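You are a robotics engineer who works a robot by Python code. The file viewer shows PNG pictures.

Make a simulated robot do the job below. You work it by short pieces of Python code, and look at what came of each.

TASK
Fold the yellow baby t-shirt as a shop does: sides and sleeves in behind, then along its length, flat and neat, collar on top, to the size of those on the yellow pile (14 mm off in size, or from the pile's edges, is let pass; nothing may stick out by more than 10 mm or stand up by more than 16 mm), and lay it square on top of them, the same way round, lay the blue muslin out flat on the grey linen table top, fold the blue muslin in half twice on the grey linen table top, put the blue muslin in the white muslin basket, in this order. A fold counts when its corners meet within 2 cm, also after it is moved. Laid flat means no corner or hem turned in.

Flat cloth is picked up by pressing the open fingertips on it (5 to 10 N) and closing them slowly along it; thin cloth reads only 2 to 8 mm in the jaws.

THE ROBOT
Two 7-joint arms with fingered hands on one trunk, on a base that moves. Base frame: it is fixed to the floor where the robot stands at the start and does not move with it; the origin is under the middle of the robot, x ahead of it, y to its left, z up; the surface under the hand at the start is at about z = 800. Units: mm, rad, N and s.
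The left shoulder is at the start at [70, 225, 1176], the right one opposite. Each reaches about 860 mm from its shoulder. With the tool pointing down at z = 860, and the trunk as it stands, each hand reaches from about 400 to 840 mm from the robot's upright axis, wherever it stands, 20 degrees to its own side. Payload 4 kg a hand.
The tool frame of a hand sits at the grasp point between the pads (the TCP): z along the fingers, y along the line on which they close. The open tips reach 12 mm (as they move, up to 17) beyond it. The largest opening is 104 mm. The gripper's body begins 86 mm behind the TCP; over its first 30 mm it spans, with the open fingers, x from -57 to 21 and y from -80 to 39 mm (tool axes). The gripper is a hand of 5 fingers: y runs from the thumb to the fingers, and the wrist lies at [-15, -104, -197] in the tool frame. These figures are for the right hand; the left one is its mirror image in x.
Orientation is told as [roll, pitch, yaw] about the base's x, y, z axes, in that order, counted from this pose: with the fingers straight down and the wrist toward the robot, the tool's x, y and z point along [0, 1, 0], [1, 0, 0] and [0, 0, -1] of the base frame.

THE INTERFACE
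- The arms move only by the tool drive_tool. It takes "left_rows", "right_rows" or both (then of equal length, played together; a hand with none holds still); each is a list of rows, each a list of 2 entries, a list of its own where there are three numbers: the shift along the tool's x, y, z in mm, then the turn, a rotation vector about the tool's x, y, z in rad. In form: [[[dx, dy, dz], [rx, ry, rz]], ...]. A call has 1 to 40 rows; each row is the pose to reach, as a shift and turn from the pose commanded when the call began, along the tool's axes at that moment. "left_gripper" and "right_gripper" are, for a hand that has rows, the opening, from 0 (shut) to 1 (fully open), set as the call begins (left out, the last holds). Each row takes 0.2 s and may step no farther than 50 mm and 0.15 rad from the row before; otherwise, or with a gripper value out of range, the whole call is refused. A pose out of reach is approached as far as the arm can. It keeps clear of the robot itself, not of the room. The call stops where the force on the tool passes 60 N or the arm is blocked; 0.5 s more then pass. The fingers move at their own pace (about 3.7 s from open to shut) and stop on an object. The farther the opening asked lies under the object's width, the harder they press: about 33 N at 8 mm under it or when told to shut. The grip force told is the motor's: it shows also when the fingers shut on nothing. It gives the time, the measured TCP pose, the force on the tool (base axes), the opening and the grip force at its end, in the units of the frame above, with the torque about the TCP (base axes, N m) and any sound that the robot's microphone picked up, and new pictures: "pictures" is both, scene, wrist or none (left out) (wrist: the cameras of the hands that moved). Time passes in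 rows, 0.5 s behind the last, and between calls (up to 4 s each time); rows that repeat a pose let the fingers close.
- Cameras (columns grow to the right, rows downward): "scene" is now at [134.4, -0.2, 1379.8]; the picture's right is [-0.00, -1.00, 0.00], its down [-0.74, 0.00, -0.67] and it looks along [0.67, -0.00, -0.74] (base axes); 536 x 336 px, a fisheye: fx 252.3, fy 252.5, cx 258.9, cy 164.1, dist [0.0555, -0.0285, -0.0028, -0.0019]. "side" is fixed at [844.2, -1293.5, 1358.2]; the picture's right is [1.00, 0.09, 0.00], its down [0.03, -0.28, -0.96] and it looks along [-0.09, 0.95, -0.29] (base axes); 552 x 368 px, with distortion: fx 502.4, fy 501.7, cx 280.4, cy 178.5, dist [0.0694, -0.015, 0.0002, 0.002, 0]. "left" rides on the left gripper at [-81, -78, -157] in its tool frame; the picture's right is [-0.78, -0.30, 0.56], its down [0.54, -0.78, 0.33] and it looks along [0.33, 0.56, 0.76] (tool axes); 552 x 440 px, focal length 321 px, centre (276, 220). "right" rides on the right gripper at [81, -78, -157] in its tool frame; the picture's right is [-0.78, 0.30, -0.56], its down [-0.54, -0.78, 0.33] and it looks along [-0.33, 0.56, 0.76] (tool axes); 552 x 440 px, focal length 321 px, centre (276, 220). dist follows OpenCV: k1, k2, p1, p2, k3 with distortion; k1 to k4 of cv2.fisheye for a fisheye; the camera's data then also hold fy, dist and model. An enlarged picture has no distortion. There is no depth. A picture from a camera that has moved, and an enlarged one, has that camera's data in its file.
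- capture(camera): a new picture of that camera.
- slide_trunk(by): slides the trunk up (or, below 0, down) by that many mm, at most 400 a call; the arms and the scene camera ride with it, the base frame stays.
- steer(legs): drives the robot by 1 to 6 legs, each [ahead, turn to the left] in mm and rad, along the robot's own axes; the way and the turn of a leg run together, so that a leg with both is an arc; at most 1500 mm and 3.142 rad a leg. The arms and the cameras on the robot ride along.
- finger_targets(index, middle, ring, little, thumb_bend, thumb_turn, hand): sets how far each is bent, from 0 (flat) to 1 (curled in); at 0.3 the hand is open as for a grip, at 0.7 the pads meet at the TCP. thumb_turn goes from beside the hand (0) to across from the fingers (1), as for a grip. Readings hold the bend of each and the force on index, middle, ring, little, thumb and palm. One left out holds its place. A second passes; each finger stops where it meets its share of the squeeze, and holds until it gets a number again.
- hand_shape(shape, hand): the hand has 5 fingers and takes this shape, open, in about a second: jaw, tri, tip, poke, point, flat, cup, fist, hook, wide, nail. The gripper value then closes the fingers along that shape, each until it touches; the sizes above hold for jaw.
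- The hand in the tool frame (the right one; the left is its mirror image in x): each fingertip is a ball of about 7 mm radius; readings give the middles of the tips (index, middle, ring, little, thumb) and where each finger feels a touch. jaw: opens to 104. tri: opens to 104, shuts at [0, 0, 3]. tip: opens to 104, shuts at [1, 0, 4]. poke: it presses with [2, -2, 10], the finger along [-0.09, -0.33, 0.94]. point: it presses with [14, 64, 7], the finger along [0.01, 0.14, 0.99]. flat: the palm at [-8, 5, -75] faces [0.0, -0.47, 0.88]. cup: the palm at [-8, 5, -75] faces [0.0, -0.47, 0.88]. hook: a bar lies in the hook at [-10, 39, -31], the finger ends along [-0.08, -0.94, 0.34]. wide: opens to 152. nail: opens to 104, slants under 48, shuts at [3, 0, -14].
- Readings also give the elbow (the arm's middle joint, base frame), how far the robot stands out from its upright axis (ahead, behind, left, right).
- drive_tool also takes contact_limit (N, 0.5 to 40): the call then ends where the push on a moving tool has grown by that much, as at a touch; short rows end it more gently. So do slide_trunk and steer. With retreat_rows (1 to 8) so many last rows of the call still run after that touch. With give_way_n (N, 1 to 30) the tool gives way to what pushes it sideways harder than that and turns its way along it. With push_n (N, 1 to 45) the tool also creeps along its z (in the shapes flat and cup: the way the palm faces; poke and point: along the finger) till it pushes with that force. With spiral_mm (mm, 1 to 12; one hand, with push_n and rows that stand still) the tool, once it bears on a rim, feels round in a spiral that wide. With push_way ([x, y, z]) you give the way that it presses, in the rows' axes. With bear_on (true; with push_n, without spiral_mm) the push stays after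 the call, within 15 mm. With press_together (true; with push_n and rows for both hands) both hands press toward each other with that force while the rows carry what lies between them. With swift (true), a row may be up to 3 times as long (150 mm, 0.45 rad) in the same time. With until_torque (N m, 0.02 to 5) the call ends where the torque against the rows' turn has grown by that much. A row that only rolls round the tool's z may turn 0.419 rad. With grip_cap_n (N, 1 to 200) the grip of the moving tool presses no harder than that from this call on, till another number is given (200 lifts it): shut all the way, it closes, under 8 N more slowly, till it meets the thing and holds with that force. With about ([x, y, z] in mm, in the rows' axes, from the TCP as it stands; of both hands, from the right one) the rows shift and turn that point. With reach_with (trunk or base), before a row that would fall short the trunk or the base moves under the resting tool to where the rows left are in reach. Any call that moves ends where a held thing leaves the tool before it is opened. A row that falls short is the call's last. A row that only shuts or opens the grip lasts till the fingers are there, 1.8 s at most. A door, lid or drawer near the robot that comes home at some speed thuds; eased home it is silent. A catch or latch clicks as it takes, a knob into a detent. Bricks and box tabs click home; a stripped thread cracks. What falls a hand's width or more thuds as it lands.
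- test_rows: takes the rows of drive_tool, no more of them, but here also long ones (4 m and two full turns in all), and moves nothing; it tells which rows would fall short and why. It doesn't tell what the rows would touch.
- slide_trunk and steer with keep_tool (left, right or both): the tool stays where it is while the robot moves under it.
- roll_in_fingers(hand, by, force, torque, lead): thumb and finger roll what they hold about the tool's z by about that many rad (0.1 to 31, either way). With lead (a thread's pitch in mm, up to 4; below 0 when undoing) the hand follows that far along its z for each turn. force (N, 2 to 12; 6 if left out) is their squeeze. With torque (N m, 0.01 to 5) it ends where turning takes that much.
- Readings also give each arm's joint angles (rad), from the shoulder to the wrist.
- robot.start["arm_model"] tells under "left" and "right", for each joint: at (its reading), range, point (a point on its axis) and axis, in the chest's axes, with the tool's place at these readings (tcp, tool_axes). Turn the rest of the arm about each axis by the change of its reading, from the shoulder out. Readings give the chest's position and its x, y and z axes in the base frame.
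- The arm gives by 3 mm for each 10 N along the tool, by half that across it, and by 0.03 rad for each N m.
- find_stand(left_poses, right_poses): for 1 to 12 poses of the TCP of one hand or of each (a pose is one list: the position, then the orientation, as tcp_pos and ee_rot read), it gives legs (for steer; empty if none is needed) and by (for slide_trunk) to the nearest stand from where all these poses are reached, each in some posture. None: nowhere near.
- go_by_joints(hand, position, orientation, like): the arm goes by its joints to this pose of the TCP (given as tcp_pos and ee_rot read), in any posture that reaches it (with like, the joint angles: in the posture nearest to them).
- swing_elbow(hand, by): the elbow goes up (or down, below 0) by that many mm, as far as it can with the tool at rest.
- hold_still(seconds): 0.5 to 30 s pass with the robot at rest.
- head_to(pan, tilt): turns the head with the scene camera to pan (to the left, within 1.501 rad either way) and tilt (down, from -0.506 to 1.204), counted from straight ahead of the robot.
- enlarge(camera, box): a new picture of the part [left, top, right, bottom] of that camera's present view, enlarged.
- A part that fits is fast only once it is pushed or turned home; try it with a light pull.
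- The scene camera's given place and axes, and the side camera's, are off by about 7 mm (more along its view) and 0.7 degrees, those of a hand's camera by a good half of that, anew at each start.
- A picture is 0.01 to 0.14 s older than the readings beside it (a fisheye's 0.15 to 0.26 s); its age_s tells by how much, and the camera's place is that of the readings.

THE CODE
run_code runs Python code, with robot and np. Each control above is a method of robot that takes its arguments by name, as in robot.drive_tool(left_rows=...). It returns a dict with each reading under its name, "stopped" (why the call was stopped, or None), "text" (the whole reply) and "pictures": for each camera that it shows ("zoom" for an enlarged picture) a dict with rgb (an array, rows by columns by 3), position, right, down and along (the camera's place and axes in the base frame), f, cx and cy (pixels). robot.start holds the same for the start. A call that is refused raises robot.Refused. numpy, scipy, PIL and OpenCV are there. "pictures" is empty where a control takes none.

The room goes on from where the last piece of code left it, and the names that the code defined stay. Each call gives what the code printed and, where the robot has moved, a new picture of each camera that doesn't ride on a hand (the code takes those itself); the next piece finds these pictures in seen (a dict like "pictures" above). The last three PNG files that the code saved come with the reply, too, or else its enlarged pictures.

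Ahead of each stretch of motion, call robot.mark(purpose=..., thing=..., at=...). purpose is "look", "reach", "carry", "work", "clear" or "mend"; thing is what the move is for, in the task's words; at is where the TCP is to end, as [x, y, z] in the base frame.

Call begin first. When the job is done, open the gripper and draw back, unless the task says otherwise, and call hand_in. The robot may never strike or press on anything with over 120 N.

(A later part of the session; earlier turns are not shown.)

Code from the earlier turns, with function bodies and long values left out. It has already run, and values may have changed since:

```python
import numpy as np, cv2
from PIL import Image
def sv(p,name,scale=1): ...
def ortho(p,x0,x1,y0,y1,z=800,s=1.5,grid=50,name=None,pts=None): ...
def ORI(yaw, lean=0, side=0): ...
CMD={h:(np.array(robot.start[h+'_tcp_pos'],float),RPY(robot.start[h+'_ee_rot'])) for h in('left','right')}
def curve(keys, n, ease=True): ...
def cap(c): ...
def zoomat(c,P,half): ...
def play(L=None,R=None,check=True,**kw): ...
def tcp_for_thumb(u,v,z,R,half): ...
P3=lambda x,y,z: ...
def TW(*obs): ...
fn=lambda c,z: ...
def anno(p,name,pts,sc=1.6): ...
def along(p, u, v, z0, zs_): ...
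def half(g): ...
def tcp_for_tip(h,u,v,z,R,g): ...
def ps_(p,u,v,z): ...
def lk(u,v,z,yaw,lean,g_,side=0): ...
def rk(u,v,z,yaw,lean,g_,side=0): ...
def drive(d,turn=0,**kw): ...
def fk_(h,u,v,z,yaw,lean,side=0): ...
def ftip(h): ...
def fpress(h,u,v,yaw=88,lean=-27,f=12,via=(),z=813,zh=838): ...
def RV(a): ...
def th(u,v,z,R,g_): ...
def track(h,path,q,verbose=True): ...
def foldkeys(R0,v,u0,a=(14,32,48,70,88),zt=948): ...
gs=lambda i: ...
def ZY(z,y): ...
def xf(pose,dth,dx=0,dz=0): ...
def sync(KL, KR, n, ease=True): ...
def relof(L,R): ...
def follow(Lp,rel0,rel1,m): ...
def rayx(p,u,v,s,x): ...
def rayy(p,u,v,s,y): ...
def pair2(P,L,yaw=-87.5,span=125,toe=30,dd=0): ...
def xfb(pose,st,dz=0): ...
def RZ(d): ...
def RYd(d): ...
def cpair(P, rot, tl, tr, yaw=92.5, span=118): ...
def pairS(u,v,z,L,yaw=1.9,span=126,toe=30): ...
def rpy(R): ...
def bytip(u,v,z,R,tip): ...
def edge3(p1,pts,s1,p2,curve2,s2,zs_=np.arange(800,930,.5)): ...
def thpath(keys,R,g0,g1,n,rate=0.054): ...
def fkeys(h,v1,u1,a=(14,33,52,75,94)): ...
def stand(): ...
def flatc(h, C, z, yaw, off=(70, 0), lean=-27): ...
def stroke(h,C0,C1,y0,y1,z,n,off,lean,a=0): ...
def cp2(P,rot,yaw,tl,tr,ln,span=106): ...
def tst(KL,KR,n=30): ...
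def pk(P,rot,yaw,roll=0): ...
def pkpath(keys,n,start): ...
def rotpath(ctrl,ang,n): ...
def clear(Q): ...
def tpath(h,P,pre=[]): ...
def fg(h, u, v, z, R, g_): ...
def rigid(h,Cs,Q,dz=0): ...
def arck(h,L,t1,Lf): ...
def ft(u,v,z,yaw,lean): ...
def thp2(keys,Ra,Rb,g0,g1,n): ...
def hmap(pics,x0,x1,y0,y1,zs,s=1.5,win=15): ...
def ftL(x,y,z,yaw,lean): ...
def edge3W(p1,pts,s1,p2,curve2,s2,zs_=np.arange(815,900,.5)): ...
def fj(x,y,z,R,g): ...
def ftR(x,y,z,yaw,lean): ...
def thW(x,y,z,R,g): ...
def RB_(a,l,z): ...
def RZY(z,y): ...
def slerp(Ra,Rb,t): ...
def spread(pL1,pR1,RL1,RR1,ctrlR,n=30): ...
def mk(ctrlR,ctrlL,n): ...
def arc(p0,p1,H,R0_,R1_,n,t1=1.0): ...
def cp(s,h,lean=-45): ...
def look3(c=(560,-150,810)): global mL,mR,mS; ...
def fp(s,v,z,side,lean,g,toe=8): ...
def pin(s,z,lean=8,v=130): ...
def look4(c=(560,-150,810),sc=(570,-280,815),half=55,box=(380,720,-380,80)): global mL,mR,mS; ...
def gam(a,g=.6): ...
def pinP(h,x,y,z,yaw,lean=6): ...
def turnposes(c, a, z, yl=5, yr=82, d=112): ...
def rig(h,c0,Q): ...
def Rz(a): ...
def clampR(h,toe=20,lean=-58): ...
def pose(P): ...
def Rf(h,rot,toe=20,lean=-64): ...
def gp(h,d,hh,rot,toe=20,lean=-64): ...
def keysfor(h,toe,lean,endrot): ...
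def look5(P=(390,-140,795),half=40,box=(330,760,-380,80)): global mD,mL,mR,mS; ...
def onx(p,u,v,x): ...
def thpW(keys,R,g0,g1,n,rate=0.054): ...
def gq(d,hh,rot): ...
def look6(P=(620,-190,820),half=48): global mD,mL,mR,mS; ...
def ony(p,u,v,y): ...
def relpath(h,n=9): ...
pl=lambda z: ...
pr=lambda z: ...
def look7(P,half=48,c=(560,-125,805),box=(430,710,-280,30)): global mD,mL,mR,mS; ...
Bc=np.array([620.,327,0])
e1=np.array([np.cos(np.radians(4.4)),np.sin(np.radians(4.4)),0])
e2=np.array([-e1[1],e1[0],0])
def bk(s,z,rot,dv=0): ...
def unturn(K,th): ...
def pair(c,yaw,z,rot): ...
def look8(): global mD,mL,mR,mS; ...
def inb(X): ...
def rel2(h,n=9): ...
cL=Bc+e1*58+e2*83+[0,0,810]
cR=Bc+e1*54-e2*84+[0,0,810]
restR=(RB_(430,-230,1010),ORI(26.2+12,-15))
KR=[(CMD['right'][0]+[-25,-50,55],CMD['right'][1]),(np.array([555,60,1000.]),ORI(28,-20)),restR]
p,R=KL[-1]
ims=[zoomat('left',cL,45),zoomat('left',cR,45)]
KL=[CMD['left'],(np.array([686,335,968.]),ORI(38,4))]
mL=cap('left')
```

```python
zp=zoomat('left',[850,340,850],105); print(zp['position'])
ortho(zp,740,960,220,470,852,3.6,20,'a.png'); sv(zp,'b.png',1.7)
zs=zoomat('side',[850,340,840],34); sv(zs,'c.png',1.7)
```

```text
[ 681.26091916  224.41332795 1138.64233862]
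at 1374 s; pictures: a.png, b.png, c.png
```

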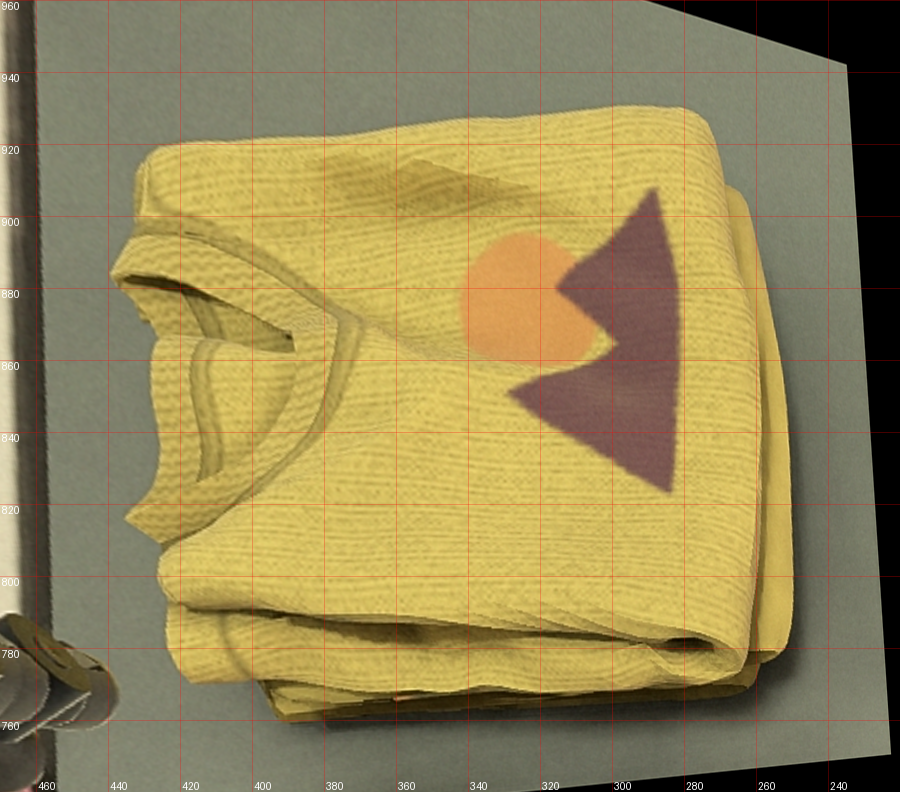

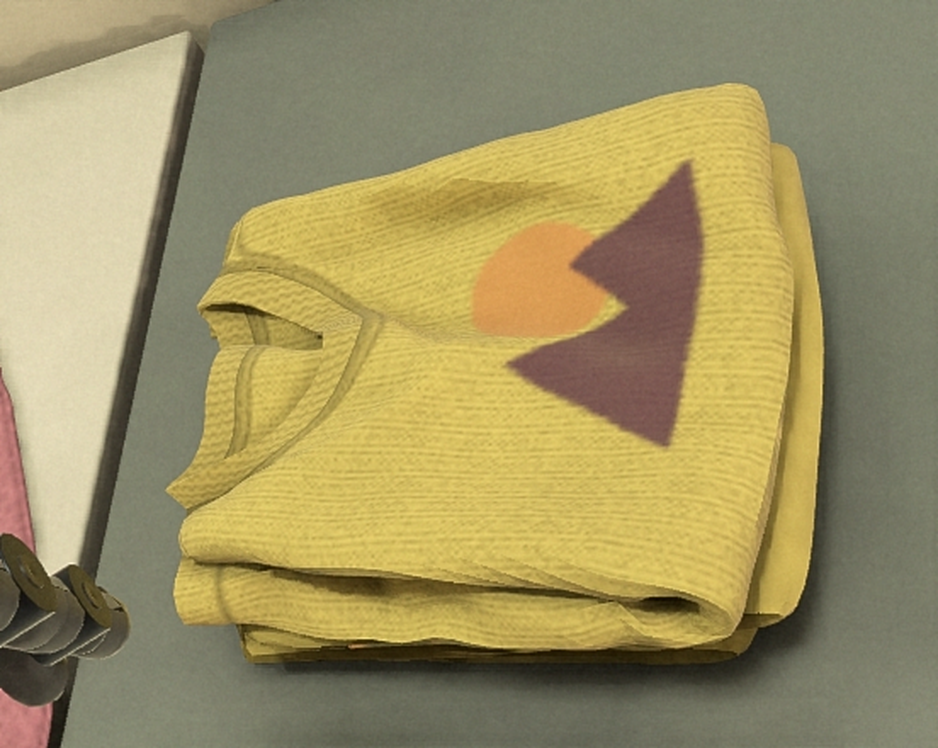

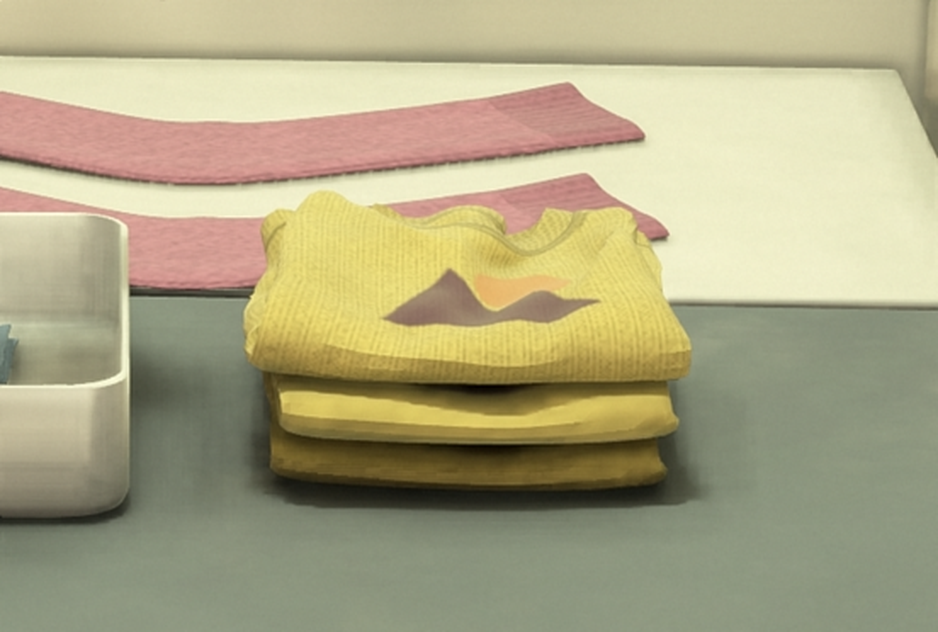

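```python
restL=(RB_(430,200,1010),ORI(26.2-12,-15)); print(restL[0])
P=curve([CMD['left'],(np.array([580,300,1005.]),ORI(27,-6)),restL],16)
print(tpath('left',P))
robot.mark(purpose='clear',thing='blue muslin',at=restL[0].round().tolist())
r=play(L=P,lg=1.0)
sv(zoomat('scene',[700,300,830],75),'a.png',1.6); sv(zoomat('side',[720,330,830],60),'c.png',1.7)
```

```text
[ 413.02194113  245.81698249 1010.        ]
['left hand would fall short: row 16 (row 16: joint 4 at its end (1 is at the shoulder); short by 5.0 mm and 0.0 rad; the last pose is in reach with the trunk moved by 50.0 mm; with reach_with the robot looks for a place from which the rows are in reach)']
Traceback (most recent call last):
  File "code566", line 5, in <module>
    r=play(L=P,lg=1.0)
  File "code36", line 11, in play
    if 'every row' not in t['text']: raise RuntimeError(t['text'])
                                     ^^^^^^^^^^^^^^^^^^^^^^^^^^^^^
RuntimeError: left hand would fall short: row 16 (row 16: joint 4 at its end (1 is at the shoulder); short by 5.0 mm and 0.0 rad; the last pose is in reach with the trunk moved by 50.0 mm; with reach_with the robot looks for a place from which the rows are in reach)
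left fingertips at the last pose, as now bent (base frame): [[470.0, 254.0, 1023.0], [466.0, 271.0, 1022.0], [461.0, 287.0, 1025.0], [451.0, 300.0, 1043.0], [358.0, 232.0, 994.0]]
at 1376 s; pictures: scene, side
```

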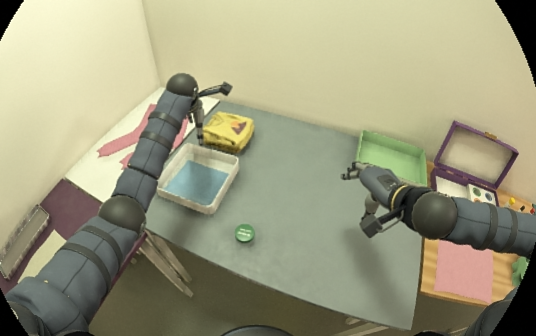

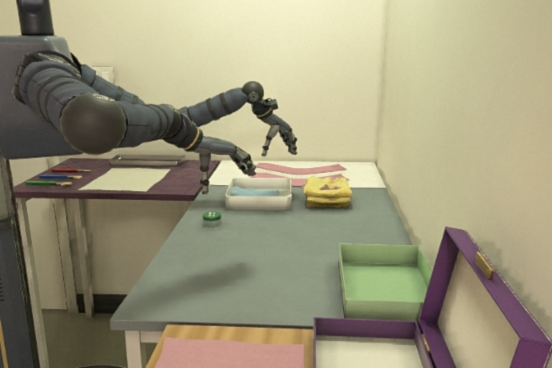

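```python
restL=(np.array([440,230,990.]),ORI(16,-8))
P=curve([CMD['left'],(np.array([580,290,995.]),ORI(27,-3)),restL],16)
robot.mark(purpose='clear',thing='blue muslin',at=restL[0].round().tolist())
r=play(L=P,lg=1.0)
sv(zoomat('left',[680,330,830],200),'a.png',1.5); sv(zoomat('side',[720,330,830],60),'c.png',1.7)
```

```text
t 1381.1 stopped None
  left [439.7, 230.1, 990.7] [ 0.   -0.14  0.28] F [2.0, 0.5, 1.2] w 96.6 g 0.1 ff [0.0, 0.0, 0.0, 0.1, 0.0, 0.0]
at 1384 s; pictures: scene, side, a.png, c.png
```

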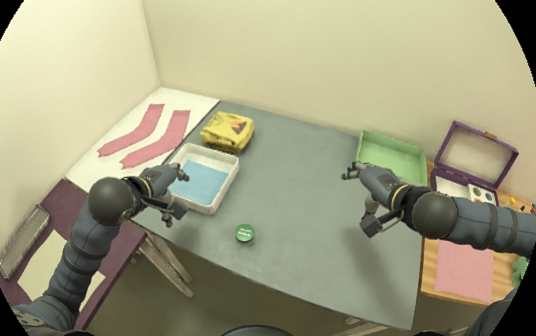

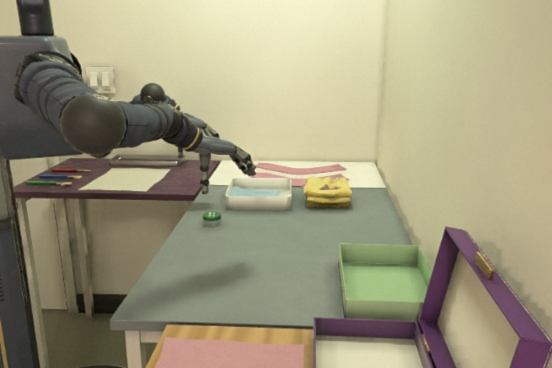

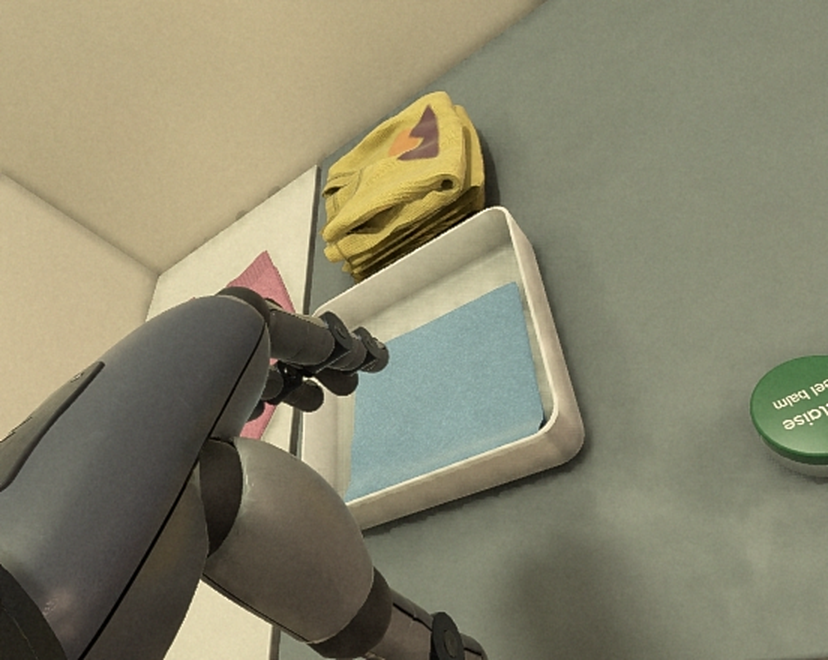

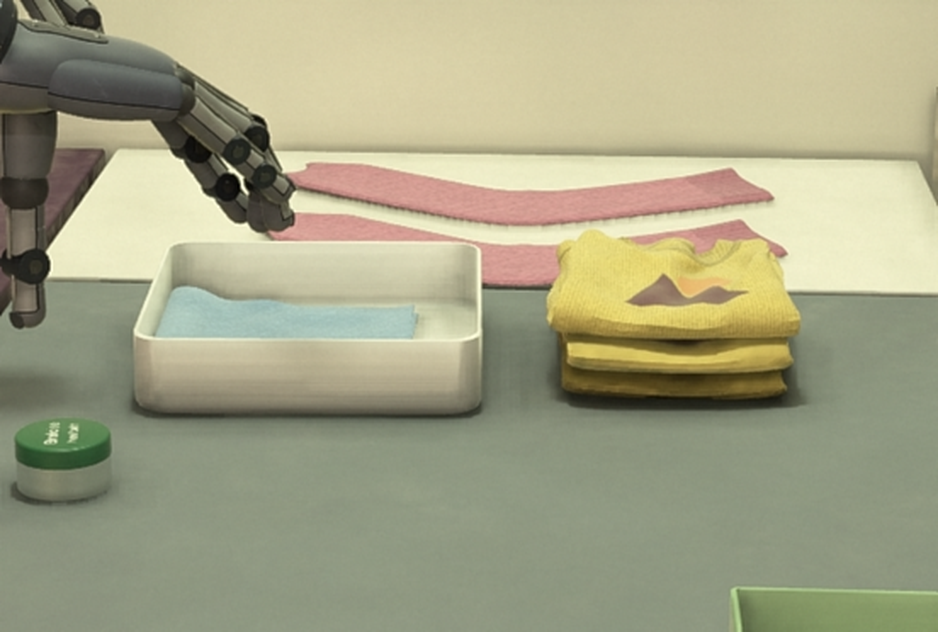

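Request:
hand_in()

```text
Handed in.
```

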